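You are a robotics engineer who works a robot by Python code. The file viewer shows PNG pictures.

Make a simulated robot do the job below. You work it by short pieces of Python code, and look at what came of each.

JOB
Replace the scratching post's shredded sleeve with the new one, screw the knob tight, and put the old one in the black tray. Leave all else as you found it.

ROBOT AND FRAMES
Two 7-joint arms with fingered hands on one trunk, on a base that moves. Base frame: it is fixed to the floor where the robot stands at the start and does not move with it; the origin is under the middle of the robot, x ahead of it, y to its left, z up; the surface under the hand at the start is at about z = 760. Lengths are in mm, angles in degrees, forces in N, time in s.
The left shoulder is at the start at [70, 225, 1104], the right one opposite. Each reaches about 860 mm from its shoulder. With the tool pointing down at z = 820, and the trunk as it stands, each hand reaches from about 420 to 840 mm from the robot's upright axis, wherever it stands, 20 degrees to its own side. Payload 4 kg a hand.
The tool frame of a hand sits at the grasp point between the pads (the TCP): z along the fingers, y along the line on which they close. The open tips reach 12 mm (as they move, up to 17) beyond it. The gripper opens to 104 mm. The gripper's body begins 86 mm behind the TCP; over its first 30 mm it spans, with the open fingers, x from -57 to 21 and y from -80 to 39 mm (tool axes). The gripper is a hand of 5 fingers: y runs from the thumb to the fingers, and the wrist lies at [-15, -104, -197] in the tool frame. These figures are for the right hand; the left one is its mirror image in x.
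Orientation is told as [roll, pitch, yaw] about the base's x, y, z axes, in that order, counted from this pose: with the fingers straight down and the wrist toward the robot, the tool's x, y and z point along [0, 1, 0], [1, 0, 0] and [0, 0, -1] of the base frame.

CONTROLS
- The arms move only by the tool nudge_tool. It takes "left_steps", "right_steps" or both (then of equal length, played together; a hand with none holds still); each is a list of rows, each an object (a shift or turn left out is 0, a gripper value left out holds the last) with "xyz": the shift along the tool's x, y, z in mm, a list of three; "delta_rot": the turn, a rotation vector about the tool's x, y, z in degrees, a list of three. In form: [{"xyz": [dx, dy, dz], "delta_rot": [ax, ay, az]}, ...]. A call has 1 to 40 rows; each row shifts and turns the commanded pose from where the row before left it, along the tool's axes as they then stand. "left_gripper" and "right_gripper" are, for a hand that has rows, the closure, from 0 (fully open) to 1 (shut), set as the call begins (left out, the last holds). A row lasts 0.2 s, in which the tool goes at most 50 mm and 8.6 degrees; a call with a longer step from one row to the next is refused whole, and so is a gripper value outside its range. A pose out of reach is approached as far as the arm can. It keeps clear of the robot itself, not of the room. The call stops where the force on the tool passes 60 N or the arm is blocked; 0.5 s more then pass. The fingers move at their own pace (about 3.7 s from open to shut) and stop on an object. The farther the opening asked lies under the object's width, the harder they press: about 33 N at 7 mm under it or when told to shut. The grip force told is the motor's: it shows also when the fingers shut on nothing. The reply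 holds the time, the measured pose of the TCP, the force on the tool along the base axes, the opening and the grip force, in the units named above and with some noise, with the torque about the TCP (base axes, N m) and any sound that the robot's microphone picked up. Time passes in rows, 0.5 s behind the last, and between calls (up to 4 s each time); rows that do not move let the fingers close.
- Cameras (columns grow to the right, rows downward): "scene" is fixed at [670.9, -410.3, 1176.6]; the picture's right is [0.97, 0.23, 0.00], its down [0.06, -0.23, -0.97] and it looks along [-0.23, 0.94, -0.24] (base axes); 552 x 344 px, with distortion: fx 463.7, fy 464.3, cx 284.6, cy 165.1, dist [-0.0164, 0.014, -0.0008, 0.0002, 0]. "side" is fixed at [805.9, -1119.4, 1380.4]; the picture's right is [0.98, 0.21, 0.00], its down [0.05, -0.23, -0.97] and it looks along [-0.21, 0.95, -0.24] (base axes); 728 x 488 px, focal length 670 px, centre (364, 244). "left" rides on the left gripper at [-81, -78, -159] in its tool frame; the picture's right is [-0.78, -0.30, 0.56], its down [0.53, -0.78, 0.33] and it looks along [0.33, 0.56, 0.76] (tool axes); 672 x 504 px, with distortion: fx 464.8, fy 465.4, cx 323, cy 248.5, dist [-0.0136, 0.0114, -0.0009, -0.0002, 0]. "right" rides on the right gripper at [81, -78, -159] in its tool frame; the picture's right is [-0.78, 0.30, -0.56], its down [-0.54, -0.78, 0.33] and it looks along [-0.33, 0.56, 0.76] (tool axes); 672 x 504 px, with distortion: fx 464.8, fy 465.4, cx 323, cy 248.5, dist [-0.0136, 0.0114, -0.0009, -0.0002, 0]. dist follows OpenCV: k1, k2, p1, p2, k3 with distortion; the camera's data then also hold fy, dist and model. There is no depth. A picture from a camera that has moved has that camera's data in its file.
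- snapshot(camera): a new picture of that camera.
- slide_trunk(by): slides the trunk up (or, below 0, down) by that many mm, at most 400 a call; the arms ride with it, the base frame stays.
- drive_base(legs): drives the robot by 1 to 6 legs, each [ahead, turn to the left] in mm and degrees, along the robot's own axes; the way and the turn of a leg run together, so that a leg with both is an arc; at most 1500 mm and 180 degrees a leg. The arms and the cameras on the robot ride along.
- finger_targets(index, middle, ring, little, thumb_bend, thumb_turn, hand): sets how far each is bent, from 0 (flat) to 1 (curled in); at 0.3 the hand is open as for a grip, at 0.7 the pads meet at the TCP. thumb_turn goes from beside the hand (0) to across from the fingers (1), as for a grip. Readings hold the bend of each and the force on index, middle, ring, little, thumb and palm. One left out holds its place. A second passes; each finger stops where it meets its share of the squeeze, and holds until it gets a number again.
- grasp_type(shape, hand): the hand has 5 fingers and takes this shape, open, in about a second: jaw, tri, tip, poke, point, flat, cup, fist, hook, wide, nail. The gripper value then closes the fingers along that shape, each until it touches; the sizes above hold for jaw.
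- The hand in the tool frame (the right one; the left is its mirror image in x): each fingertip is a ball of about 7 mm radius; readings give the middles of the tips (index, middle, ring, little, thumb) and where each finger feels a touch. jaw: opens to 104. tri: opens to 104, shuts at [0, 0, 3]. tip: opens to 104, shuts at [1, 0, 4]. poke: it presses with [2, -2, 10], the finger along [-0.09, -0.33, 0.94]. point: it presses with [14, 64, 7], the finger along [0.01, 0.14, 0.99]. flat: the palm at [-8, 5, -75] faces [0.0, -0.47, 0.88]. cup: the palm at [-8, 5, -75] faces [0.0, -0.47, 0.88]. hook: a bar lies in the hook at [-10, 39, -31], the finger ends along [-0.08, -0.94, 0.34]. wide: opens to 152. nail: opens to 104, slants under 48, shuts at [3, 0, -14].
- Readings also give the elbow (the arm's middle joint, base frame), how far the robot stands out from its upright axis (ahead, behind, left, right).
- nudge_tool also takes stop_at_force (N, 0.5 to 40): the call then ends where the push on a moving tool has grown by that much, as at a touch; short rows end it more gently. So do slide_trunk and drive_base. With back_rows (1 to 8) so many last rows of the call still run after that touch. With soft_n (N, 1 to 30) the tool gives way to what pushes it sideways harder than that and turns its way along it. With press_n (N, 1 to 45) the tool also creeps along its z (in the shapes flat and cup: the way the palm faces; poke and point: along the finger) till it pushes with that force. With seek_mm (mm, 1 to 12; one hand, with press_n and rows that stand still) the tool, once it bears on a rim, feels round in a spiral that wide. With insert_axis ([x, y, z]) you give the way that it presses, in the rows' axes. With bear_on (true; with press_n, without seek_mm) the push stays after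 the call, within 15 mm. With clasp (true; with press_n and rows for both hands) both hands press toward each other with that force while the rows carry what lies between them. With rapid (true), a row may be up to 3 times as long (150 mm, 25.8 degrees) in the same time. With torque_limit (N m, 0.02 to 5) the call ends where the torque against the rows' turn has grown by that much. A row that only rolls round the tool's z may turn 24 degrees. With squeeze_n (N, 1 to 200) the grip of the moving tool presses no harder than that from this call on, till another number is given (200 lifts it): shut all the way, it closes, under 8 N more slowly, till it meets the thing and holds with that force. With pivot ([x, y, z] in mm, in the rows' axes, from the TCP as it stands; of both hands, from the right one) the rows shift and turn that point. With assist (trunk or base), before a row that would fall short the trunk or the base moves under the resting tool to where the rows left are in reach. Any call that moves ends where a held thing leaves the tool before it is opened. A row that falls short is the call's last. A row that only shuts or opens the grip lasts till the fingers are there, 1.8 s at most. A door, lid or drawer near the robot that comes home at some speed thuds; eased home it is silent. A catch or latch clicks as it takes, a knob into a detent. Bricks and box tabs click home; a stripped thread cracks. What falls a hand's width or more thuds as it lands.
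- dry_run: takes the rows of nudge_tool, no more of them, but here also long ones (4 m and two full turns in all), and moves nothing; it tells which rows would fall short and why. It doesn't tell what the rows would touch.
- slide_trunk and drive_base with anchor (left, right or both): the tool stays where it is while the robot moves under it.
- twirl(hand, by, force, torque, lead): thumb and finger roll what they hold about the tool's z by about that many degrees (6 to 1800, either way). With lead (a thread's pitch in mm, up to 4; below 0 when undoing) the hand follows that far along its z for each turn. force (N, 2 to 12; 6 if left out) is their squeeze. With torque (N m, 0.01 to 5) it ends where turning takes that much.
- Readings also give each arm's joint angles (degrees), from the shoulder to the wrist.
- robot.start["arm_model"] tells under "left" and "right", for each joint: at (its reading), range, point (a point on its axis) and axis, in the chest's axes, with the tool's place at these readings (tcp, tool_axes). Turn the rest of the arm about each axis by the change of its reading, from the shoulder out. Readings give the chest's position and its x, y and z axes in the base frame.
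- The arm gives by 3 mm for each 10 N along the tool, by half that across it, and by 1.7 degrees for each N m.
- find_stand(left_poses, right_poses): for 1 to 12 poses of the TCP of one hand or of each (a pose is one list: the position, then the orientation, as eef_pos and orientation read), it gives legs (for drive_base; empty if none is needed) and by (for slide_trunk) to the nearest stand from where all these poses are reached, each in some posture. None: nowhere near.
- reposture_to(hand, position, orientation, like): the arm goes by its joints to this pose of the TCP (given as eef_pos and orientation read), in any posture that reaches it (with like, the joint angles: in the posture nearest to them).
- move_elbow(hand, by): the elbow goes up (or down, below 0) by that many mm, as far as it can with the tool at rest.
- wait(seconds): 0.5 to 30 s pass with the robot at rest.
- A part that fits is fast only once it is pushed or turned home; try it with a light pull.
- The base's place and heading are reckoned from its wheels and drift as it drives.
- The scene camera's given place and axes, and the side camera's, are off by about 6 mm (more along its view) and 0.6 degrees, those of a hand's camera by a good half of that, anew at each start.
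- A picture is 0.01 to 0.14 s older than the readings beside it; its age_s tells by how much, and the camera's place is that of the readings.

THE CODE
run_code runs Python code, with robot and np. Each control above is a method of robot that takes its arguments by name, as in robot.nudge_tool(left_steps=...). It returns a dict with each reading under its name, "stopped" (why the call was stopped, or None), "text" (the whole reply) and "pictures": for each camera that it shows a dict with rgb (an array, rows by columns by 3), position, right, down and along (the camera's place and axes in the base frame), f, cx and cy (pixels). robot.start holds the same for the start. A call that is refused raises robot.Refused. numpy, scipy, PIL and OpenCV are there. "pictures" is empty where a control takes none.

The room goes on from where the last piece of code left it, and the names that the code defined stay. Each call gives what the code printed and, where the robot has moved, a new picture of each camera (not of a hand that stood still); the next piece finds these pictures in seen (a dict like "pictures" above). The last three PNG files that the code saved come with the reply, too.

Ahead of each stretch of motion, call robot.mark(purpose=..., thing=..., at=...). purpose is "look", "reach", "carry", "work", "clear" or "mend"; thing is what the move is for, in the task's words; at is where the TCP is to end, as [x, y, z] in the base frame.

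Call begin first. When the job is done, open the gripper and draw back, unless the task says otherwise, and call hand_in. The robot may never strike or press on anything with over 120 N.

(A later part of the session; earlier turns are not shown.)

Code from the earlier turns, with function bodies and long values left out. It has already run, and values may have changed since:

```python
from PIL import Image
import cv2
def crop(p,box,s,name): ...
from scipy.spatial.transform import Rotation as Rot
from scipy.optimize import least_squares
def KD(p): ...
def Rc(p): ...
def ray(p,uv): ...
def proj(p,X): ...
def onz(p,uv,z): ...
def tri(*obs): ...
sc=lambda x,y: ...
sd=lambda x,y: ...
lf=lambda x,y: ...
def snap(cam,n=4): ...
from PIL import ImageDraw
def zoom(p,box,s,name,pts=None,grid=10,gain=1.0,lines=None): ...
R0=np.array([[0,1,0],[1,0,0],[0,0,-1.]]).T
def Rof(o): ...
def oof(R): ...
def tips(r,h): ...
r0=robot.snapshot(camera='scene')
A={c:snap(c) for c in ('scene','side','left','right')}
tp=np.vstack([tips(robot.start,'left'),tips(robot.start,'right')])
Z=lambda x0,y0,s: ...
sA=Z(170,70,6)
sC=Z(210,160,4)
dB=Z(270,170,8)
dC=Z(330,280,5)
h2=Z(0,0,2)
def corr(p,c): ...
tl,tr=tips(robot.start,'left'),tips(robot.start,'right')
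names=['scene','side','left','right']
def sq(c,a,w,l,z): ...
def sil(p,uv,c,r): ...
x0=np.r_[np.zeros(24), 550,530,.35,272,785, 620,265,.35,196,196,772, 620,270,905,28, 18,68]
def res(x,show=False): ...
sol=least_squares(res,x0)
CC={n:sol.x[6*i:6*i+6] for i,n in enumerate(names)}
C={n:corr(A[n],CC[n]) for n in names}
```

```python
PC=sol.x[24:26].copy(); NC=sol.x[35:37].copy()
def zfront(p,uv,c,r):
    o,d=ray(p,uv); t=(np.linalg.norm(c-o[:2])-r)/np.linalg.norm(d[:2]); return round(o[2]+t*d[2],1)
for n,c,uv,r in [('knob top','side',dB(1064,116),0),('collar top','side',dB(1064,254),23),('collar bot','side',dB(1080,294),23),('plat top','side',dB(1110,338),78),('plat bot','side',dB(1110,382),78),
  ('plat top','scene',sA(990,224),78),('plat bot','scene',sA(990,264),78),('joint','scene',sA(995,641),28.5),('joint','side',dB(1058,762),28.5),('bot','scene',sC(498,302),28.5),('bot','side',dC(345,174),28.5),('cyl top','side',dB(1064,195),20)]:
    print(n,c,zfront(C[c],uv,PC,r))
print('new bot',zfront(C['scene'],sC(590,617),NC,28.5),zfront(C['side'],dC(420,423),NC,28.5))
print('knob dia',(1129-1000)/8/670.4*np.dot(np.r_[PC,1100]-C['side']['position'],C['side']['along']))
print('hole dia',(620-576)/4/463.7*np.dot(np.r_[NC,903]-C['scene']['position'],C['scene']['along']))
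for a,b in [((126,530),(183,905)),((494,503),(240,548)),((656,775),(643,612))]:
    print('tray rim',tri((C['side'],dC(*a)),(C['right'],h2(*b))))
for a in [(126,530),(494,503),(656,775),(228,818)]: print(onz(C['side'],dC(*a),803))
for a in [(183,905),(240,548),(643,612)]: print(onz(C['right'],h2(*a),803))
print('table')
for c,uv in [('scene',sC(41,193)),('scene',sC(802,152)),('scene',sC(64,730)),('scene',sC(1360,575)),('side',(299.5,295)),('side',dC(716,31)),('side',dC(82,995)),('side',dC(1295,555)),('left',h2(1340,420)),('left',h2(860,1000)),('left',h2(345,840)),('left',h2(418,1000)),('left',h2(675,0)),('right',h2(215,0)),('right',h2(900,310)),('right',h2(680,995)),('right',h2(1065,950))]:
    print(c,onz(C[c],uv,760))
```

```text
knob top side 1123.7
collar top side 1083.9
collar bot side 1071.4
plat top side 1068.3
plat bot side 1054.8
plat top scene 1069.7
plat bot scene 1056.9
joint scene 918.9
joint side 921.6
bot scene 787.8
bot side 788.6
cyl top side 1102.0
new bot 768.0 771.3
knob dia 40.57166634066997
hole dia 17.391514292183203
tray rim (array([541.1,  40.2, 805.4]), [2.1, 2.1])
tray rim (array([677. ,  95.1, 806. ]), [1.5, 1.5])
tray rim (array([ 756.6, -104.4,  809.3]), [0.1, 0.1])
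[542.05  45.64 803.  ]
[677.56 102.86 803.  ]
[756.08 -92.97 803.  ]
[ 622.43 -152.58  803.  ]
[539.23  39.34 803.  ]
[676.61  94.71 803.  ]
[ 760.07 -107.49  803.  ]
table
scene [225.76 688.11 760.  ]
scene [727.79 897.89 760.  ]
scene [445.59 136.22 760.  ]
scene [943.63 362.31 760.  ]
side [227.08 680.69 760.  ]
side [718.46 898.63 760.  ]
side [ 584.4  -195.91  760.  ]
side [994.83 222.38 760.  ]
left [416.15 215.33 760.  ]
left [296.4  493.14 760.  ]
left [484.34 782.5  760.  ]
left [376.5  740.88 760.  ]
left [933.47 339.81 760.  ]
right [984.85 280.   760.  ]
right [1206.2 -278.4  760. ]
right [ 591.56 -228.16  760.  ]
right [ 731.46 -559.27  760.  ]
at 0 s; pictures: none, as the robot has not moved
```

```python
zoom(A['side'],(0,250,400,488),3,'a.png',grid=20,gain=1.8)
zoom(A['left'],(400,200,672,504),3,'b.png',grid=20,gain=2)
AM=robot.start['arm_model']
def fk(h,q):
    m=AM[h]; R=np.eye(3); t=np.zeros(3); pts=[]
    for i in range(7):
        p=np.array(m['point'][i]); a=np.array(m['axis'][i]); pts.append(R@p+t)
        Ri=cv2.Rodrigues(a/np.linalg.norm(a)*np.radians(q[i]-m['at'][i]))[0]
        t=t+R@(p-Ri@p); R=R@Ri
    return R@np.array(m['tcp'])+t, R@np.array(m['tool_axes']).T, np.array(pts)
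for h in ('left','right'):
    p,R,pts=fk(h,np.zeros(7)); print(h,p,R,pts)
def side(h,phi):
    z=np.array([np.cos(np.radians(phi)),np.sin(np.radians(phi)),0]); x=np.array([0,0,1. if h=='right' else -1.])
    return np.array([x,np.cross(z,x),z]).T
def down(yaw): return Rof([0,0,yaw])
pose=lambda p,R:[float(v) for v in list(p)+list(oof(R))]
print(pose([0,0,0],side('right',90)))
print(robot.find_stand(left_poses=[pose([551,535,1100],down(10)),pose([551,535,1160],down(10))],right_poses=[pose([551,535,870],side('right',90)),pose([551,535,1220],side('right',90)),pose([624,272,850],side('right',75)),pose([650,-29,850],side('right',40))])['text'])
```

```text
left [  34.57  209.94 -860.28] [[-0.   0.8 -0.6]
 [ 1.   0.   0. ]
 [ 0.  -0.6 -0.8]] [[  69.8   154.8     0.1 ]
 [  69.8   224.8     0.1 ]
 [  69.88  224.87  -98.89]
 [  89.86  224.91 -329.87]
 [  69.82  224.92 -429.07]
 [  69.86  224.92 -639.82]
 [  69.87  224.93 -694.8 ]]
right [  34.76 -210.02 -860.52] [[ 0.   0.8 -0.6]
 [ 1.   0.   0. ]
 [ 0.  -0.6 -0.8]] [[  69.8  -155.2     0.  ]
 [  69.81 -225.2    -0.02]
 [  69.84 -225.17  -99.04]
 [  89.9  -225.15 -330.09]
 [  69.95 -225.16 -429.26]
 [  69.99 -225.14 -640.05]
 [  70.01 -225.11 -695.03]]
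[0.0, 0.0, 0.0, 90.0, 0.0, 0.0]
legs: [[0.0, 71.6], [237.2, 0.0], [0.0, -71.6]]
by: 0.0
at 0 s; pictures: scene, side, a.png, b.png
```

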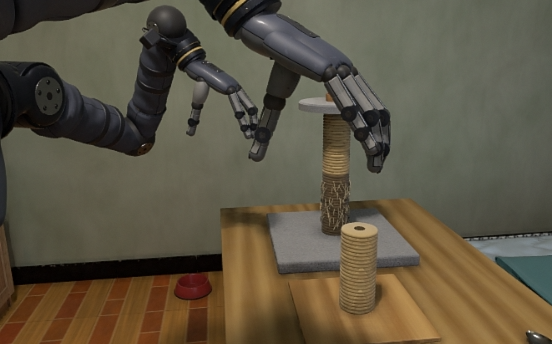

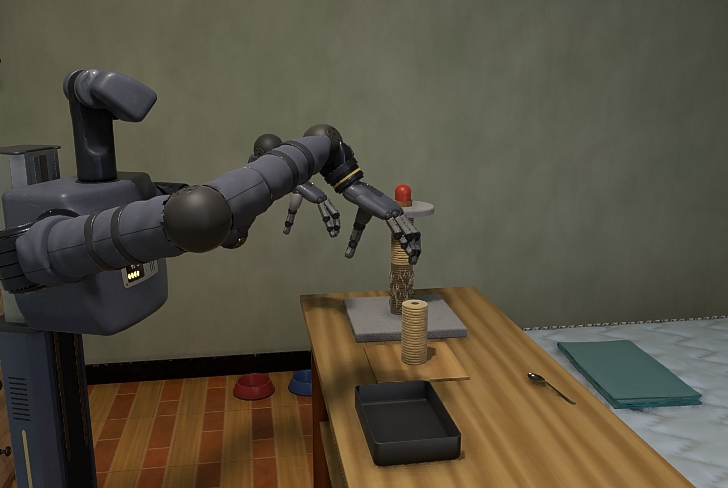

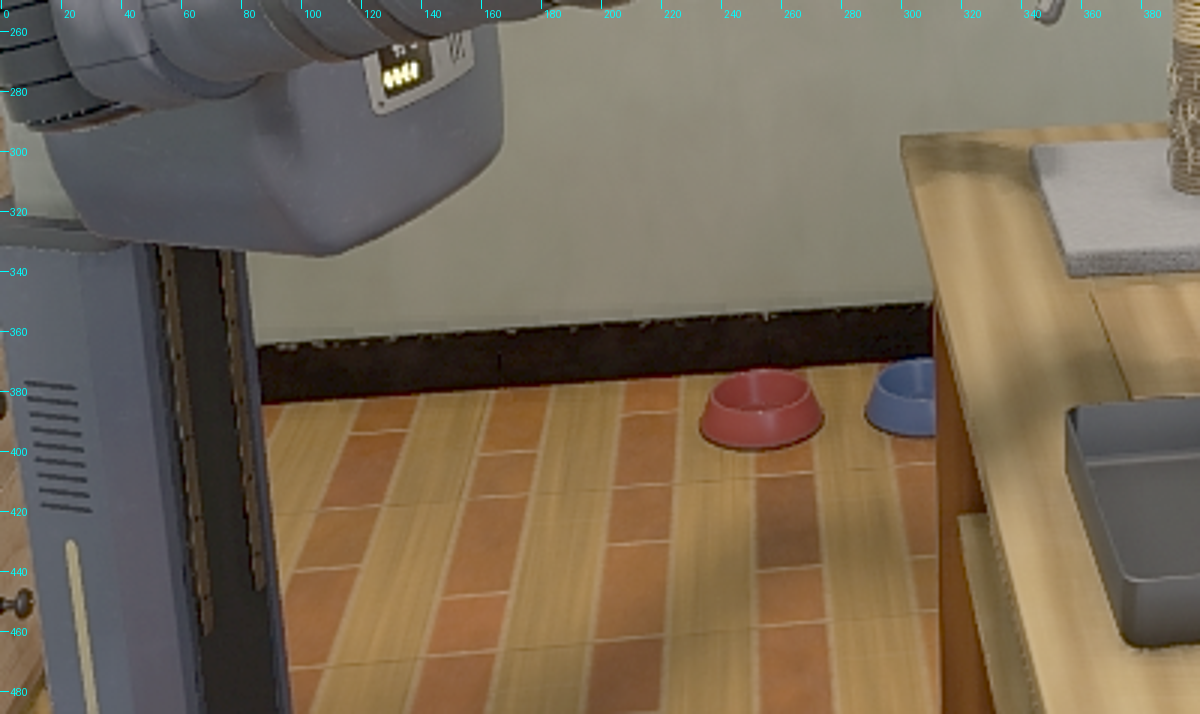

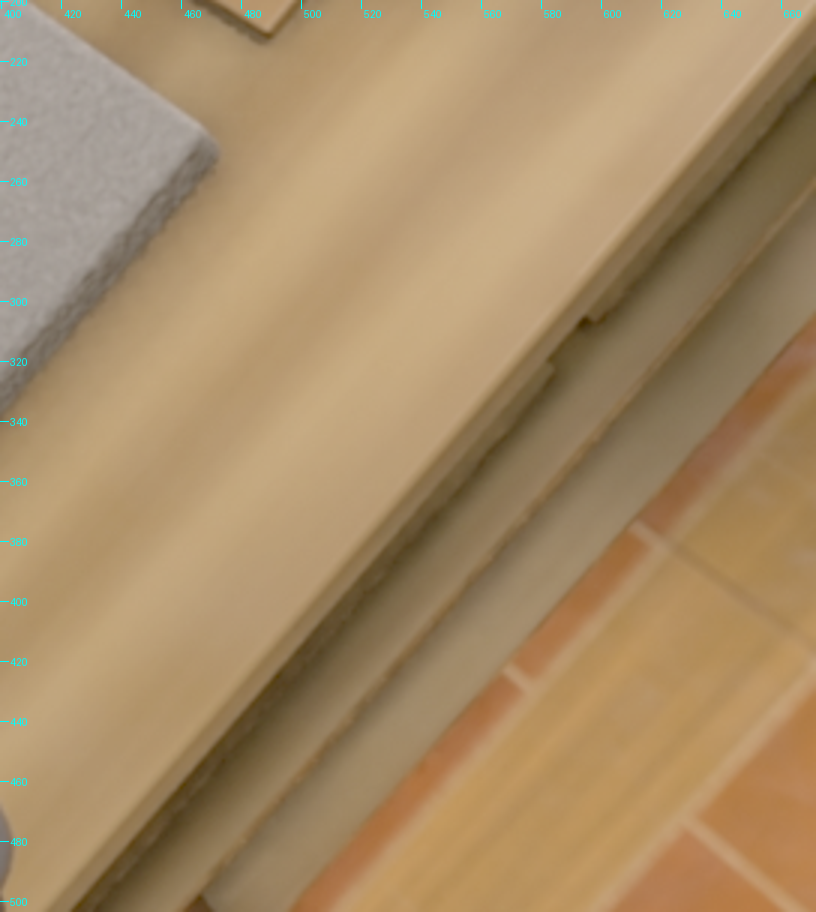

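```python
def Rz(a): return Rot.from_euler('z',a,degrees=True).as_matrix()
def jac(h,q):
    m=AM[h]; R=np.eye(3); t=np.zeros(3); pts=[];ax=[]
    for i in range(7):
        p=np.array(m['point'][i]); a=np.array(m['axis'][i]); a=a/np.linalg.norm(a); pts.append(R@p+t); ax.append(R@a)
        Ri=cv2.Rodrigues(a*np.radians(q[i]-m['at'][i]))[0]
        t=t+R@(p-Ri@p); R=R@Ri
    X=R@np.array(m['tcp'])+t; pts=np.array(pts); ax=np.array(ax)
    return X,R@np.array(m['tool_axes']).T,pts,np.vstack([np.cross(ax,X-pts).T,ax.T*200])
def ik(h,p,R,q,ch,n=25):
    c,Rb=ch; p=Rb.T@(np.array(p)-c); R=Rb.T@R; q=np.array(q,float); rg=np.array(AM[h]['range'])
    for i in range(n):
        X,Rt,pts,J=jac(h,q); e=np.r_[p-X,200*cv2.Rodrigues(R@Rt.T)[0][:,0]]
        Ji=J.T@np.linalg.inv(J@J.T+25*np.eye(6)); u=(q-rg.mean(1))/(np.ptp(rg,axis=1)/2)
        dq=np.degrees(Ji@e)+(np.eye(7)-Ji@J)@(-u**3*6)*(i<n-4)
        q=np.clip(q+dq*min(1,15/max(1e-6,abs(dq).max())),rg[:,0],rg[:,1])
    return q,np.linalg.norm(e),pts@Rb.T+c
def track(h,q,ch,ps,show=True):
    X,R,_,_=jac(h,q); X=ch[1]@X+ch[0]; R=ch[1]@R
    for nm,p,R2 in ps:
        rv=Rot.from_matrix(R2@R.T).as_rotvec(); worst=0
        for s in np.linspace(0,1,9)[1:]:
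            q,e,pts=ik(h,X+(np.array(p)-X)*s,Rot.from_rotvec(rv*s).as_matrix()@R,q,ch,10); worst=max(worst,e)
        X,R=np.array(p,float),R2
        if show: print('  ',h[0],nm,q.round(),'err',round(worst,1),'elbow',pts[3].round(),'wrist',pts[5].round())
    return q
def arc(L,th,z=1104):
    t=np.radians(th); return np.array([L/t*np.sin(t),L/t*(1-np.cos(t)),z]),Rz(th)
for L,th,phi in [(60,35,70),(60,35,105),(60,42,70),(60,42,105)]:
    ch=arc(L,th); print(L,th,phi,ch[0])
    track('right',robot.start['right_joint angles'],ch,[('U',[551,535,1010],side('right',phi)),('up',[551,535,1220],side('right',phi)),('park',[673,478,875],side('right',phi-10)),('O',[551,535,875],side('right',phi)),('up',[551,535,1220],side('right',phi)),('tray',[640,-5,795],down(22)),('N',[624,272,858],side('right',phi-10))])
    if phi==70: track('left',robot.start['left_joint angles'],ch,[('K',[551,535,1098],down(20)),('Kup',[551,535,1160],down(20)),('K+',[551,535,1098],down(60)),('K-',[551,535,1098],down(-20)),('park',[332,640,780],down(40))])
```

```text
60 35 70 [  56.34   17.76 1104.  ]
   r U [  99.  -12. -125.   72. -164.   78.   31.] err 8.3 elbow [ 456.  123. 1145.] wrist [385. 385. 995.]
   r up [ 119.   -7. -112.   72. -148.   72.   13.] err 0.0 elbow [ 445.   85. 1258.] wrist [ 385.  385. 1205.]
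   r park [  84.  -12. -142.   51. -164.   71.   44.] err 2.3 elbow [ 458.  120. 1056.] wrist [484. 359. 860.]
   r O [  85.  -21. -142.   56. -164.   74.   45.] err 2.7 elbow [ 415.  152. 1063.] wrist [385. 385. 860.]
   r up [ 120.   -7. -112.   72. -147.   71.   13.] err 1.4 elbow [ 444.   85. 1259.] wrist [ 385.  385. 1205.]
   r tray [  84.   80. -106.  125. -142.   58. -104.] err 0.0 elbow [ 489. -347. 1090.] wrist [549. -58. 992.]
   r N [  70.   33. -115.  120. -164.  102.   23.] err 256.6 elbow [ 552. -116.  987.] wrist [373. 116. 886.]
   l K [-59. 147.  67.  64. 105. -60.  23.] err 86.0 elbow [  94.  519. 1247.] wrist [ 396.  579. 1292.]
   l Kup [-59. 147.  76.  56. 103. -70.  19.] err 112.6 elbow [  93.  518. 1251.] wrist [ 376.  597. 1351.]
   l K+ [-62. 147.  74.  66.  82. -82.  70.] err 144.9 elbow [ 100.  522. 1236.] wrist [ 403.  562. 1293.]
   l K- [-66. 147.  78.  46. 127. -71. -34.] err 122.4 elbow [ 107.  527. 1217.] wrist [ 375.  660. 1303.]
   l park [-65. 129.  29.  99.  50. -29.  83.] err 30.8 elbow [   8.  563. 1180.] wrist [242. 584. 977.]
60 35 105 [  56.34   17.76 1104.  ]
   r U [  45.   -3.  -37.   77. -164.   26.  -73.] err 38.5 elbow [428.  36. 884.] wrist [501. 317. 996.]
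   r up [  76.    3.  -49.   78. -160.   43.  -56.] err 20.7 elbow [ 510.   56. 1037.] wrist [ 501.  317. 1205.]
   r park [  39.   -2.  -24.   58. -147.    4. -110.] err 29.6 elbow [411.  16. 858.] wrist [586. 272. 860.]
   r O [  34.  -10.  -27.   62. -140.    8. -123.] err 0.0 elbow [362.  40. 845.] wrist [501. 317. 860.]
   r up [  72.   -0.  -42.   78. -161.   45.  -63.] err 15.7 elbow [ 495.   69. 1018.] wrist [ 501.  317. 1205.]
   r tray [  57.   80.  -77.  125. -142.   61. -108.] err 0.0 elbow [ 482. -352. 1066.] wrist [549. -58. 992.]
   r N [   8.   22.  -19.  101. -151.   11.  -95.] err 0.0 elbow [ 363. -188.  802.] wrist [537.  66. 843.]
60 42 70 [  54.77   21.02 1104.  ]
   r U [ 101.   -2. -126.   81. -164.   83.   33.] err 11.4 elbow [ 481.  138. 1157.] wrist [385. 385. 995.]
   r up [ 121.    3. -114.   81. -148.   77.   14.] err 0.0 elbow [ 470.   93. 1268.] wrist [ 385.  385. 1205.]
   r park [  88.   -2. -143.   63. -164.   78.   48.] err 2.7 elbow [ 487.  137. 1077.] wrist [484. 359. 860.]
   r O [  89.  -12. -142.   66. -164.   81.   48.] err 2.4 elbow [ 442.  174. 1080.] wrist [385. 385. 860.]
   r up [ 122.    3. -115.   81. -148.   76.   15.] err 0.5 elbow [ 468.   93. 1271.] wrist [ 385.  385. 1205.]
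   r tray [  77.   92. -102.  128. -143.   56. -104.] err 0.0 elbow [ 482. -342. 1099.] wrist [549. -58. 992.]
   r N [  78.   37. -127.  122. -164.  108.   33.] err 256.3 elbow [ 577.  -74. 1025.] wrist [385. 119. 877.]
   l K [-64. 147.  75.  61. 102. -62.  23.] err 176.5 elbow [  40.  530. 1228.] wrist [ 327.  629. 1289.]
   l Kup [-61. 147.  80.  54. 102. -69.  19.] err 202.8 elbow [  35.  526. 1240.] wrist [ 302.  644. 1346.]
   l K+ [-64. 147.  78.  64.  81. -82.  71.] err 231.8 elbow [  40.  530. 1226.] wrist [ 334.  608. 1291.]
   l K- [-66. 147.  80.  44. 128. -70. -34.] err 212.1 elbow [  43.  533. 1218.] wrist [ 286.  702. 1310.]
   l park [-66. 142.  31.  93.  55. -25.  84.] err 141.1 elbow [  12.  547. 1197.] wrist [245. 587. 996.]
60 42 105 [  54.77   21.02 1104.  ]
   r U [  41.    5.  -33.   86. -164.   30.  -70.] err 46.8 elbow [445.  39. 869.] wrist [501. 316. 997.]
   r up [  71.   11.  -42.   87. -161.   49.  -58.] err 25.9 elbow [ 524.   73. 1014.] wrist [ 501.  317. 1205.]
   r park [  32.    3.  -15.   68. -150.    9. -109.] err 31.4 elbow [406.  21. 834.] wrist [586. 272. 860.]
   r O [  28.   -6.  -18.   72. -146.   12. -120.] err 0.0 elbow [354.  46. 823.] wrist [501. 317. 860.]
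   r up [  68.    7.  -36.   87. -162.   51.  -65.] err 19.3 elbow [507.  88. 995.] wrist [ 501.  317. 1205.]
   r tray [  40.   93.  -66.  128. -144.   55. -102.] err 0.0 elbow [ 485. -340. 1107.] wrist [549. -58. 992.]
   r N [  -0.   24.   -9.  106. -149.   11.  -97.] err 24.3 elbow [ 361. -186.  802.] wrist [537.  66. 843.]
at 0 s; pictures: none, as the robot has not moved
```

```python
last=dict(robot.start)
def cur(h): return np.array(last[h+'_eef_pos'],float),Rof(last[h+'_orientation'])
def torows(ps):
    return [dict(xyz=[float(v) for v in a[1].T@(np.array(b[0])-a[0])],delta_rot=[float(v) for v in np.degrees(Rot.from_matrix(a[1].T@b[1]).as_rotvec())]) for a,b in zip(ps[:-1],ps[1:])]
def rel(ch,p,R):
    return ch[1].T@(np.array(p,float)-ch[0])+np.array([0,0,1104]),ch[1].T@R
ch=arc(60,40)
for phi in (70,85,100):
    ps=[([551,535,1010],side('right',phi)),([551,535,1220],side('right',phi)),([673,478,875],side('right',phi-10)),([551,535,875],side('right',phi)),([551,535,1220],side('right',phi)),([640,-5,795],down(22)),([624,272,858],side('right',phi-10))]
    r=robot.dry_run(right_steps=torows([cur('right')]+[rel(ch,*p) for p in ps])); print(phi,r['text'])
print(r.keys())
ps=[([551,535,1160],down(20)),([551,535,1098],down(20)),([551,535,1098],down(60)),([551,535,1098],down(-20)),([332,640,780],down(40))]
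print(robot.dry_run(left_steps=torows([cur('left')]+[rel(ch,*p) for p in ps]))['text'])
for phi in (-10,10,30,50):
    ps=[([551,535,1160],down(20)),([551,535,1098],down(20)),([332,640,780],down(40)),([551,535,1010],side('left',phi)),([551,535,1220],side('left',phi)),([551,535,875],side('left',phi)),([624,272,858],side('left',phi-20)),([640,-5,795],down(22))]
    print('A',phi,robot.dry_run(left_steps=torows([cur('left')]+[(np.array(p,float),R) for p,R in ps]))['text'])
```

```text
70 right hand would fall short: row 7 (row 7: joint 5 at its end (1 is at the shoulder); short by 213.0 mm and 75.0 degrees; another posture of the arm reaches the last pose; with assist the robot looks for a place from which the rows are in reach)
right fingertips at the last pose, as now bent (base frame): [[621.0, -226.0, 863.0], [622.0, -227.0, 846.0], [618.0, -228.0, 829.0], [600.0, -233.0, 814.0], [580.0, -117.0, 857.0]]
85 right hand would fall short: row 1, 3, 4, 5, 7 (row 1: joint 3, 5 at its end (1 is at the shoulder); short by 5.0 mm and 3.0 degrees; another posture of the arm reaches the last pose; with assist the robot looks for a place from which the rows are in reach)
right fingertips at the last pose, as now bent (base frame): [[634.0, -219.0, 863.0], [635.0, -219.0, 846.0], [632.0, -221.0, 829.0], [615.0, -230.0, 814.0], [566.0, -123.0, 857.0]]
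100 right hand would fall short: row 1, 2, 3, 4, 5, 7 (row 1: joint 5 at its end (1 is at the shoulder); short by 33.0 mm and 22.0 degrees; another posture of the arm reaches the last pose; with assist the robot looks for a place from which the rows are in reach)
right fingertips at the last pose, as now bent (base frame): [[644.0, -208.0, 863.0], [646.0, -208.0, 846.0], [643.0, -211.0, 829.0], [629.0, -224.0, 814.0], [554.0, -134.0, 857.0]]
dict_keys(['stopped', 'text', 'right hand would fall short', 'right fingertips at the last pose, as now bent (base frame)', 'pictures'])
left hand would fall short: row 1, 2, 3, 4, 5 (row 1: joint 2 at its end (1 is at the shoulder); short by 105.0 mm and 5.0 degrees; another posture of the arm reaches the last pose; with assist the robot looks for a place from which the rows are in reach)
left fingertips at the last pose, as now bent (base frame): [[668.0, 290.0, 777.0], [669.0, 307.0, 776.0], [670.0, 324.0, 780.0], [667.0, 339.0, 799.0], [551.0, 296.0, 778.0]]
A -10 every row is in reach
left fingertips at the last pose, as now bent (base frame): [[695.0, 10.0, 791.0], [689.0, 26.0, 790.0], [684.0, 43.0, 794.0], [676.0, 55.0, 813.0], [584.0, -28.0, 793.0]]
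A 10 every row is in reach
left fingertips at the last pose, as now bent (base frame): [[695.0, 10.0, 791.0], [689.0, 26.0, 790.0], [684.0, 43.0, 794.0], [676.0, 55.0, 813.0], [584.0, -28.0, 793.0]]
A 30 every row is in reach
left fingertips at the last pose, as now bent (base frame): [[695.0, 10.0, 791.0], [689.0, 26.0, 790.0], [684.0, 42.0, 794.0], [676.0, 55.0, 813.0], [584.0, -28.0, 793.0]]
A 50 every row is in reach
left fingertips at the last pose, as now bent (base frame): [[695.0, 10.0, 791.0], [689.0, 26.0, 790.0], [684.0, 43.0, 794.0], [676.0, 55.0, 813.0], [584.0, -28.0, 793.0]]
at 0 s; pictures: scene, side
```

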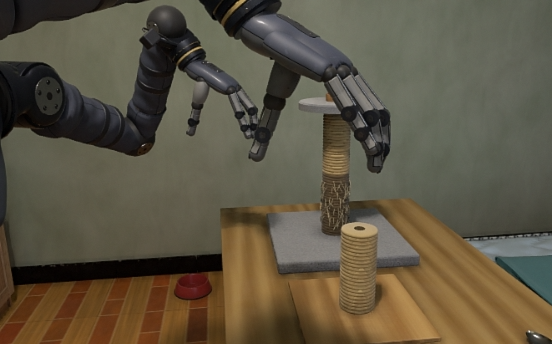

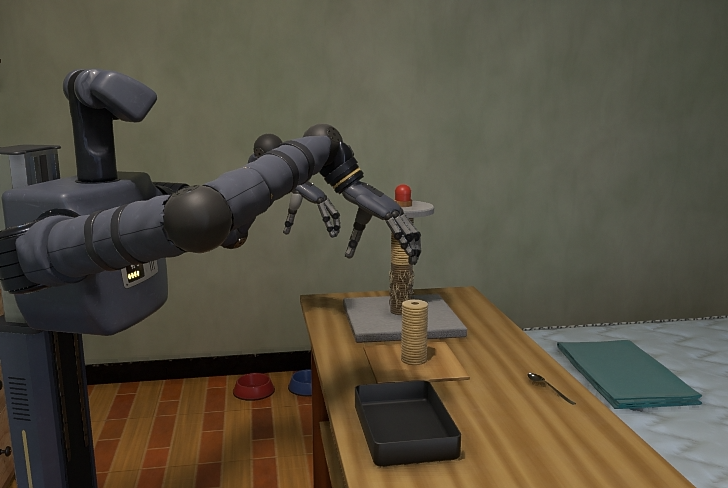

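```python
from scipy.interpolate import BSpline
from scipy.spatial.transform import Slerp
def curve(pts):
    pts=np.array(pts,float); k=min(2,len(pts)-1); n=len(pts)
    t=np.r_[np.zeros(k),np.linspace(0,1,n-k+1),np.ones(k)]
    c=BSpline(t,pts,k)(np.linspace(0,1,400)); s=np.r_[0,np.cumsum(np.linalg.norm(np.diff(c,axis=0),axis=1))]
    return c,s
def plan(start,via,R1,v=35,w=7.5,rot=(0,1),n=None):
    p0,R0_=start; c,s=curve([p0]+list(via)); rv=Rot.from_matrix(R1@R0_.T).as_rotvec()
    for m in ([n] if n else range(1,200)):
        u=(np.arange(m)+.5)/m; ramp=min(.5,3/m); sp=np.minimum(1,np.minimum(u,1-u)/ramp); f=np.r_[0,np.cumsum(sp)]/sp.sum()
        ps=[(np.array([np.interp(x*s[-1],s,c[:,i]) for i in range(3)]),Rot.from_rotvec(rv*np.clip((x-rot[0])/(rot[1]-rot[0]),0,1)).as_matrix()@R0_) for x in f]
        rows=torows(ps)
        if n or (max(np.linalg.norm(r['xyz']) for r in rows)<=v and max(np.linalg.norm(r['delta_rot']) for r in rows)<=w): return ps
def show(r,hs=('left',)):
    last.update({k:v for k,v in r.items() if k!='pictures'})
    print('t',r.get('clock'),'stopped:',r['stopped'])
    for h in hs:
        print('  ',*[f"{k}={r.get(h+'_'+k)}" for k in ('eef_pos','orientation','contact_force','wrist_torque','width','gripper_force','finger forces','joint angles','elbow')])
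    known=set(robot.start.keys())
    for k in r:
        if k not in known: print('  *',k,':',r[k])
    for l in r['text'].split('\n'):
        if l.split(':')[0] not in r: print('  >',l)
    return r
def go(via,R1=None,v=35,w=7.5,rot=(0,1),tail=0,**kw):
    st=cur('left'); ps=plan(st,via,st[1] if R1 is None else R1,v,w,rot)
    rows=torows(ps)+[{}]*tail; assert len(rows)<=40,len(rows)
    d=robot.dry_run(left_steps=rows)['text']
    if 'every row is in reach' not in d: raise Exception(d)
    return show(robot.nudge_tool(left_steps=rows,**kw))
for i in range(3):
    p=robot.snapshot(camera='left')['pictures']['left']; print(p['position'],p['along']*100)
psL=plan(cur('left'),[[362,410,1195],[551,535,1165]],down(15)); n=len(psL)-1
psR=plan(cur('right'),[[450,-250,1074]],down(-10),n=n)
print(n,robot.dry_run(left_steps=torows(psL),right_steps=torows(psR))['text'])
seq=[([551,535,1165],down(15)),([551,535,1098],down(15)),([551,535,1150],down(15)),([456,713,1100],down(22)),([456,713,778],down(22)),([456,713,1100],down(22)),([551,535,1150],down(15)),([551,535,1082],down(15)),([551,535,1150],down(15)),([294,651,1100],down(40)),([294,651,790],down(40)),([294,651,900],down(40)),([480,550,1010],side('left',-15)),([551,535,1010],side('left',-15)),([551,535,1220],side('left',-15)),([494,413,1200],side('left',-15)),([494,413,875],side('left',-15)),([430,430,890],side('left',-15)),([480,550,890],side('left',-15)),([551,535,880],side('left',-15)),([551,535,1220],side('left',-15)),([600,200,1100],down(22)),([650,-29,795],down(22)),([650,-29,900],down(22)),([550,272,880],side('left',0)),([624,272,858],side('left',0)),([551,535,1220],side('left',-15))]
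seq=[cur('left')]+[(np.array(p,float),R) for p,R in seq]
print(robot.dry_run(left_steps=torows(seq[:18]))['text'])
q=track('left',robot.start['left_joint angles'],(np.array([0,0,1104.]),np.eye(3)),[(str(p),p,R) for p,R in seq[1:]])
```

```text
[ 266.8  317.5 1179.8] [ 55.65  33.48 -76.05]
[ 266.8  317.5 1179.8] [ 55.65  33.48 -76.05]
[ 266.8  317.5 1179.8] [ 55.65  33.48 -76.05]
13 every row is in reach
left fingertips at the last pose, as now bent (base frame): [[609.0, 543.0, 1161.0], [606.0, 560.0, 1160.0], [602.0, 577.0, 1164.0], [595.0, 591.0, 1183.0], [494.0, 519.0, 1163.0]]
right fingertips at the last pose, as now bent (base frame): [[509.0, -255.0, 1070.0], [507.0, -272.0, 1069.0], [504.0, -288.0, 1073.0], [499.0, -303.0, 1092.0], [393.0, -241.0, 1072.0]]
every row is in reach
left fingertips at the last pose, as now bent (base frame): [[512.0, 468.0, 881.0], [513.0, 468.0, 864.0], [509.0, 470.0, 847.0], [490.0, 472.0, 832.0], [480.0, 355.0, 875.0]]
   l [ 551.  535. 1165.] [-22. 121.  34.  71. 106. -71.  15.] err 0.0 elbow [ 152.  502. 1265.] wrist [ 446.  522. 1362.]
   l [ 551.  535. 1098.] [-23. 115.  31.  80. 100. -65.  20.] err 0.0 elbow [ 142.  520. 1233.] wrist [ 446.  522. 1295.]
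   l [ 551.  535. 1150.] [-23. 119.  35.  73. 103. -70.  16.] err 0.0 elbow [ 150.  508. 1254.] wrist [ 446.  522. 1347.]
   l [ 456.  713. 1100.] [ -9. 104.  26.  59.  96. -74.  -4.] err 0.0 elbow [ 102.  543. 1187.] wrist [ 353.  688. 1297.]
   l [456. 713. 778.] [  0.  64.  17.  66.  65. -57.  -8.] err 0.0 elbow [ 89. 525. 966.] wrist [354. 688. 975.]
   l [ 456.  713. 1100.] [ -5. 107.  16.  59. 102. -70.  -4.] err 0.0 elbow [  98.  539. 1202.] wrist [ 353.  688. 1297.]
   l [ 551.  535. 1150.] [-21. 120.  33.  73. 105. -69.  16.] err 0.0 elbow [ 149.  506. 1259.] wrist [ 446.  522. 1347.]
   l [ 551.  535. 1082.] [-22. 114.  30.  82.  99. -63.  21.] err 0.0 elbow [ 140.  523. 1228.] wrist [ 446.  522. 1279.]
   l [ 551.  535. 1150.] [-23. 119.  35.  73. 104. -70.  16.] err 0.0 elbow [ 150.  508. 1255.] wrist [ 446.  522. 1347.]
   l [ 294.  651. 1100.] [  -6.   73.   70.  101.   54. -115.   13.] err 19.2 elbow [  69.  545. 1022.] wrist [ 204.  595. 1298.]
   l [294. 651. 790.] [-24.  35.  58. 107.  40. -79.   7.] err 0.0 elbow [-28. 430. 864.] wrist [204. 595. 987.]
   l [294. 651. 900.] [-24.  47.  67. 111.  48. -94.  12.] err 0.0 elbow [-10. 477. 906.] wrist [ 204.  595. 1097.]
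   l [ 480.  550. 1010.] [  5.  14.  52. 120.  42. -51.  65.] err 0.0 elbow [112. 321. 791.] wrist [262. 500. 995.]
   l [ 551.  535. 1010.] [ 11.  17.  41. 113.  31. -45.  72.] err 0.0 elbow [146. 332. 801.] wrist [333. 485. 995.]
   l [ 551.  535. 1220.] [ 39.  36.  31. 114.  25. -74.  88.] err 0.0 elbow [246. 428. 912.] wrist [ 333.  485. 1205.]
   l [ 494.  413. 1200.] [ 34.  29.  24. 139.  14. -90.  98.] err 0.0 elbow [242. 393. 878.] wrist [ 276.  363. 1185.]
   l [494. 413. 875.] [-15.   1.  27. 121.  14. -19.  84.] err 0.0 elbow [  3. 239. 781.] wrist [276. 363. 860.]
   l [430. 430. 890.] [-26.   2.  33. 129.  26. -18.  80.] err 0.0 elbow [-58. 247. 800.] wrist [212. 380. 875.]
   l [480. 550. 890.] [-17.  21.  39. 109.  46. -17.  72.] err 0.0 elbow [ -3. 353. 808.] wrist [262. 500. 875.]
   l [551. 535. 880.] [ -2.  16.  34. 100.  41. -19.  65.] err 0.0 elbow [ 76. 328. 790.] wrist [333. 485. 865.]
   l [ 551.  535. 1220.] [ 39.  36.  30. 114.  25. -74.  88.] err 0.0 elbow [245. 429. 912.] wrist [ 333.  485. 1205.]
   l [ 600.  200. 1100.] [  95.   35.  -62.   92.   57. -110.   65.] err 0.0 elbow [ 349.  398. 1139.] wrist [ 498.  175. 1297.]
   l [650. -29. 795.] [ 75.   1. -87.  64.  38. -84.  88.] err 0.0 elbow [ 389.  212. 1020.] wrist [548. -54. 992.]
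   l [650. -29. 900.] [ 82.   2. -79.  68.  42. -93.  83.] err 0.0 elbow [ 398.  216. 1064.] wrist [ 548.  -54. 1097.]
   l [550. 272. 880.] [  5.  25. -32. 116. -62. -77. 165.] err 0.0 elbow [112. 354. 803.] wrist [353. 168. 865.]
   l [624. 272. 858.] [  7.   3. -13.  99. -73. -53. 160.] err 0.0 elbow [131. 240. 780.] wrist [427. 168. 843.]
   l [ 551.  535. 1220.] [ 36.  41.  29. 114.  27. -72.  93.] err 0.0 elbow [226. 448. 916.] wrist [ 333.  485. 1205.]
at 0 s; pictures: scene, side
```

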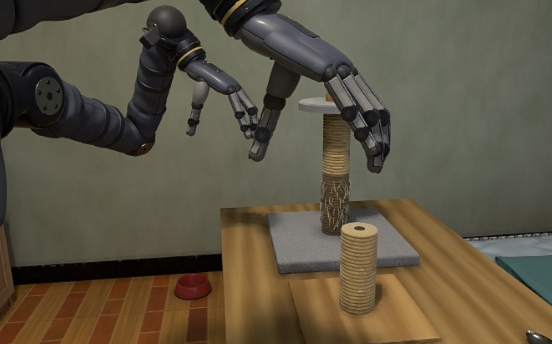

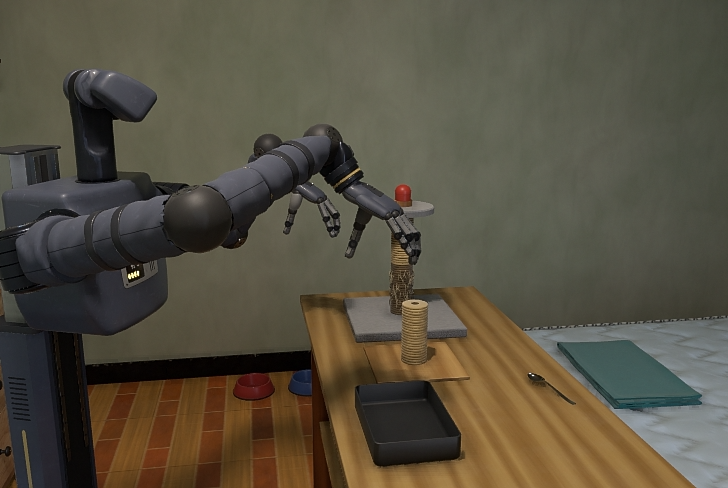

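```python
robot.mark(purpose='reach',thing='knob',at=[551,535,1098])
show(robot.grasp_type(shape='tip',hand='left')); print(last['left_fingertips'])
psL=plan(cur('left'),[[362,410,1195],[551,535,1150]],down(15)); n=len(psL)-1
psR=plan(cur('right'),[[450,-250,1074]],down(-10),n=n)
for p,R in psL:
    t=p+np.array(last['left_fingertips'])@R.T; print(round(np.linalg.norm(t[:,:2]-PC,axis=1).min()),round(t[:,2].min()),end=' | ')
r=show(robot.nudge_tool(left_steps=torows(psL),right_steps=torows(psR),left_gripper=0.3),('left','right')); print(last['left_fingertips'])
```

```text
t 0.9 stopped: None
   eef_pos=[346.0, 398.7, 1021.6] orientation=[0.0, -0.1, 0.1] contact_force=[-0.1, 0.4, 0.2] wrist_torque=[-0.01, 0.0, 0.02] width=103.1 gripper_force=0.1 finger forces=[0.0, 0.0, 0.1, 0.0, 0.0, 0.0] joint angles=[-1.1, 65.5, 47.6, 135.6, 81.1, -108.2, 27.3] elbow=[83.6, 529.2, 978.8]
[[-0.1, 58.2, 2.9], [9.3, -3.1, -43.1], [25.3, -7.3, -50.1], [36.9, -8.2, -55.7], [0.3, -59.2, 1.6]]
201 1019 | 200 1024 | 197 1040 | 189 1066 | 174 1095 | 152 1120 | 125 1138 | 95 1149 | 64 1155 | 35 1156 | 22 1154 | 23 1151 | 11 1148 | 10 1147 | t 4.0 stopped: None
   eef_pos=[550.6, 534.8, 1148.0] orientation=[0.1, 0.2, 14.8] contact_force=[0.5, -0.5, -0.3] wrist_torque=[0.0, 0.0, 0.02] width=69.8 gripper_force=0.1 finger forces=[0.0, 0.0, 0.0, 0.1, 0.1, 0.1] joint angles=[-25.3, 117.4, 40.2, 73.2, 100.8, -72.2, 16.4] elbow=[154.3, 511.9, 1247.3]
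   eef_pos=[450.8, -252.6, 1073.6] orientation=[0.0, 0.0, -9.8] contact_force=[-1.1, -0.7, -0.3] wrist_torque=[-0.01, 0.03, 0.02] width=103.7 gripper_force=0.0 finger forces=[0.0, 0.0, 0.1, 0.0, 0.0, 0.1] joint angles=[104.6, 63.1, -71.0, 126.8, -101.0, 100.4, -111.0] elbow=[228.5, -510.2, 1152.6]
  * left joints allow a turn about the tool's z of : [70.0, -100.0]
  * right joints allow a turn about the tool's z of : [300.0, -50.0]
[[-0.9, 44.8, 4.6], [9.5, -4.1, -48.1], [25.4, -7.5, -55.3], [35.5, -7.8, -62.5], [-0.8, -44.9, 3.2]]
at 4 s; pictures: scene, right, left, side
```

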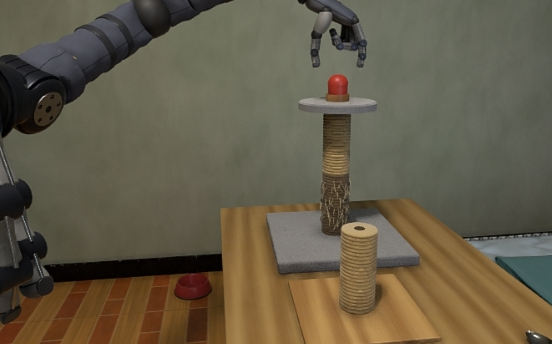

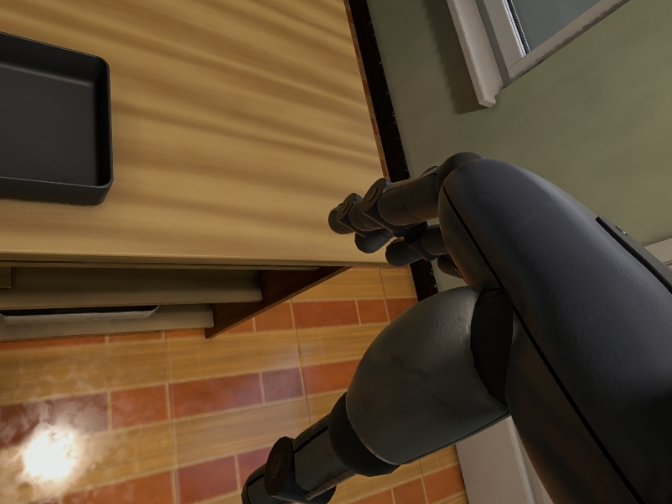

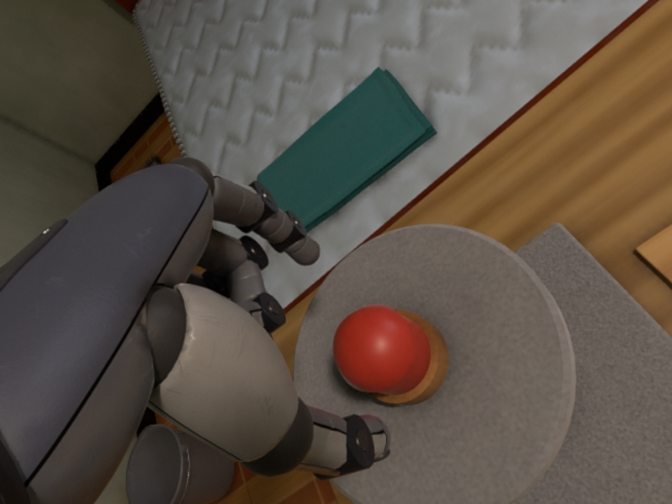

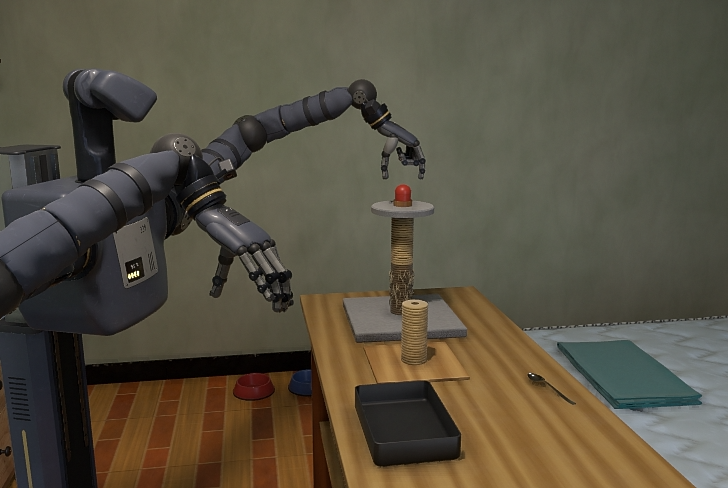

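```python
B1={c:snap(c) for c in ('scene','side','left')}; st1=dict(last)
print(B1['left']['position'], r['pictures']['left']['position'] if r['pictures'] else None, seen['left']['position'])
def circ(c,r,z,n=60): a=np.linspace(0,2*np.pi,n); return np.c_[c[0]+r*np.cos(a),c[1]+r*np.sin(a),np.full(n,z)]
ls=[circ(PC,78.4,1069),circ(PC,23.3,1069),circ(PC,23.3,1083),circ(PC,20.3,1103)]
tp=tips(last,'left')
zoom(corr(B1['left'],CC['left']),(260,200,600,504),4,'a.png',tp,lines=ls,gain=1.4)
zoom(corr(B1['scene'],CC['scene']),(290,35,390,125),12,'b.png',tp,gain=1.4)
zoom(corr(B1['side'],CC['side']),(360,150,450,225),12,'c.png',tp,gain=1.4)
```

```text
[ 496.8  435.9 1306.3] None [ 496.8  435.9 1306.3]
at 4 s; pictures: a.png, b.png, c.png
```

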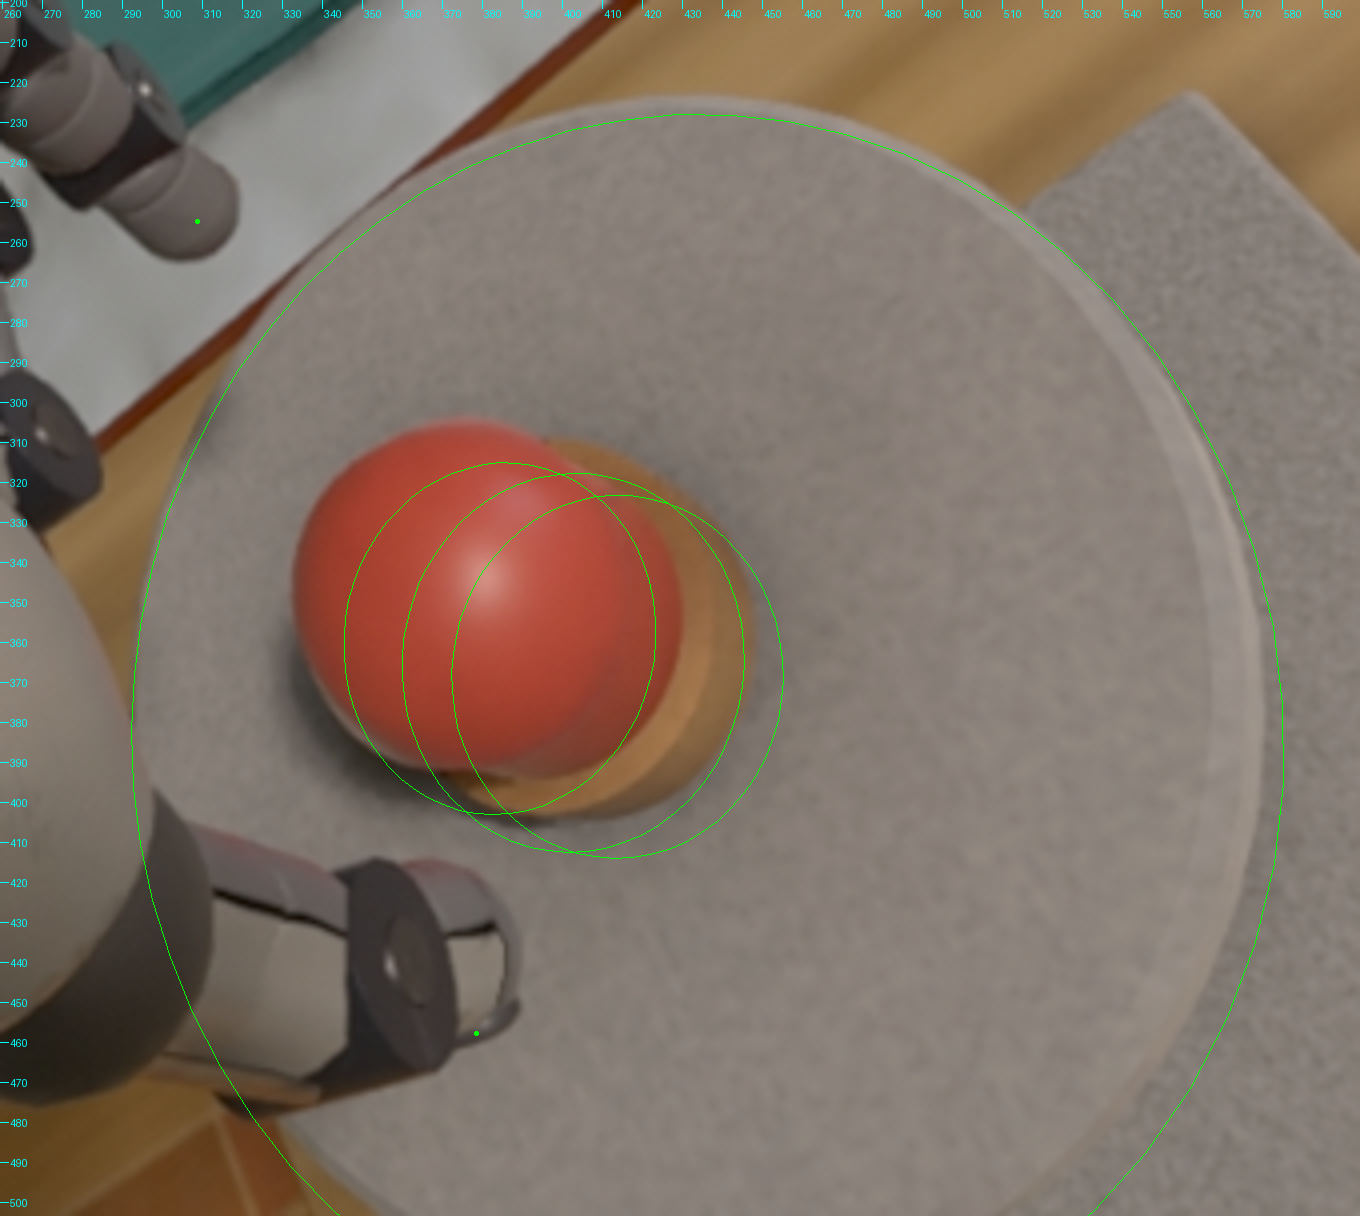

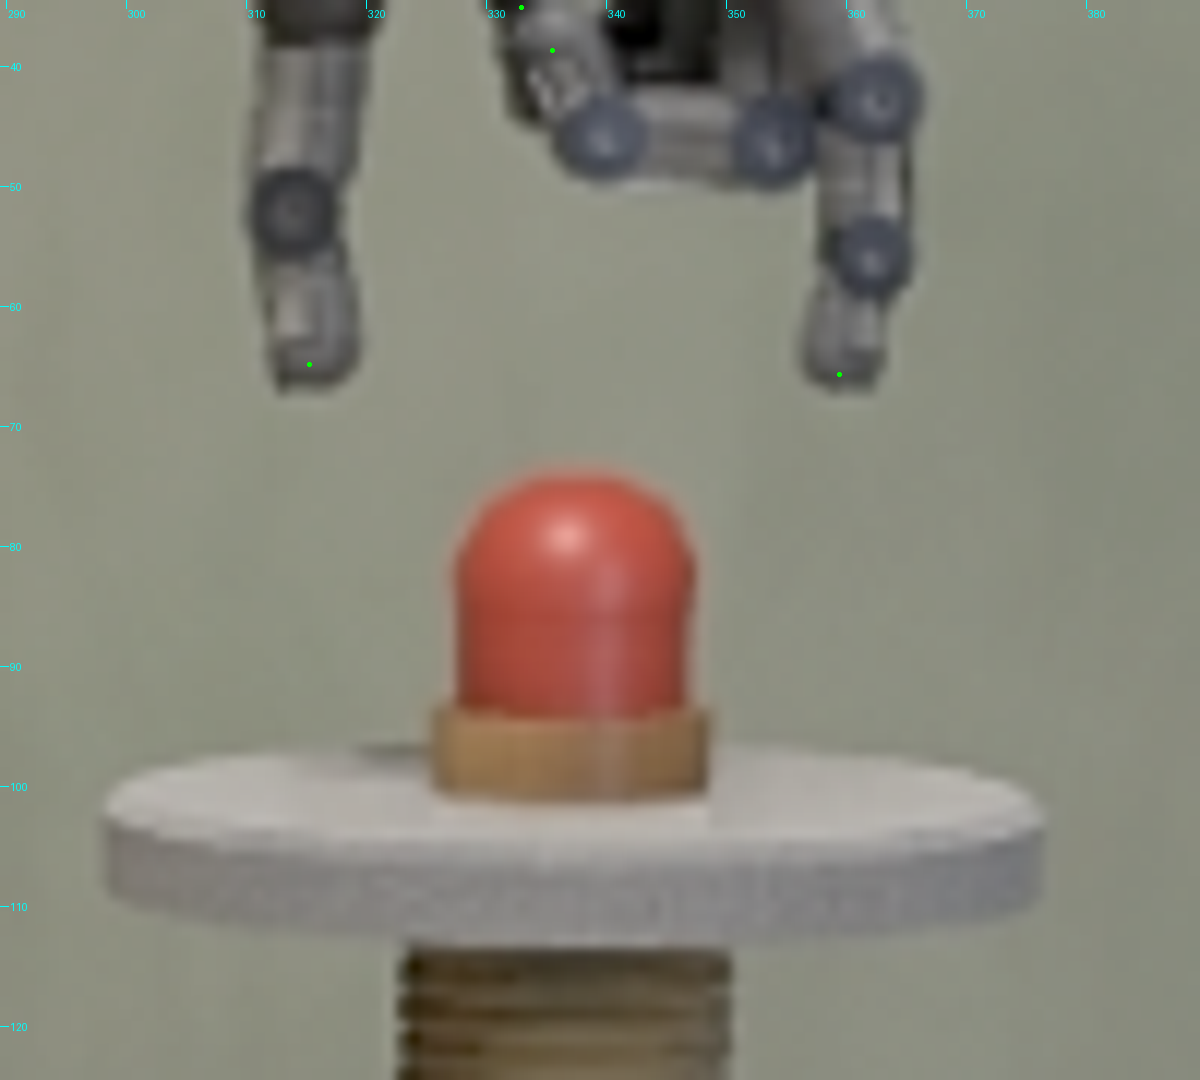

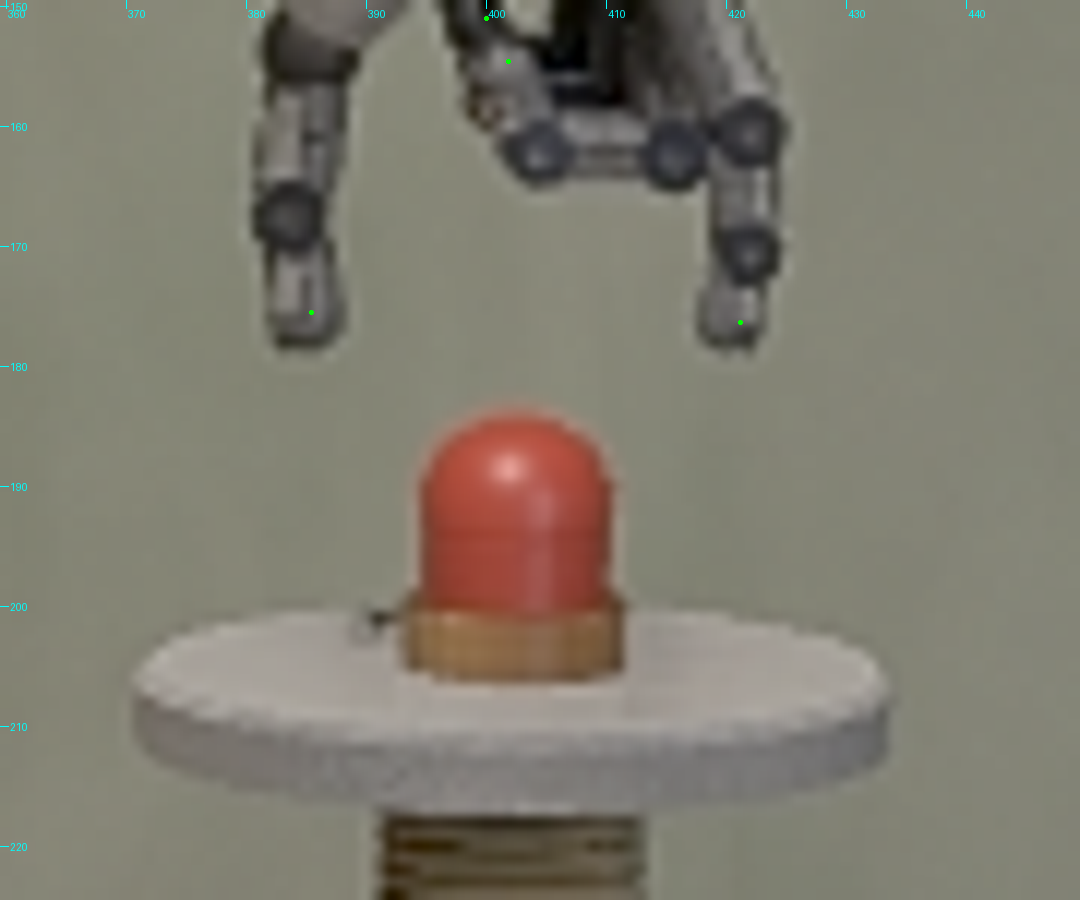

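```python
zoom(B1['left'],(240,0,672,300),3,'a.png',grid=20,gain=1.5)
zoom(B1['side'],(520,300,728,430),6,'b.png',gain=1.4)
zoom(A['left'],(0,30,280,270),4,'c.png',gain=1.5)
```

```text
at 4 s; pictures: a.png, b.png, c.png
```

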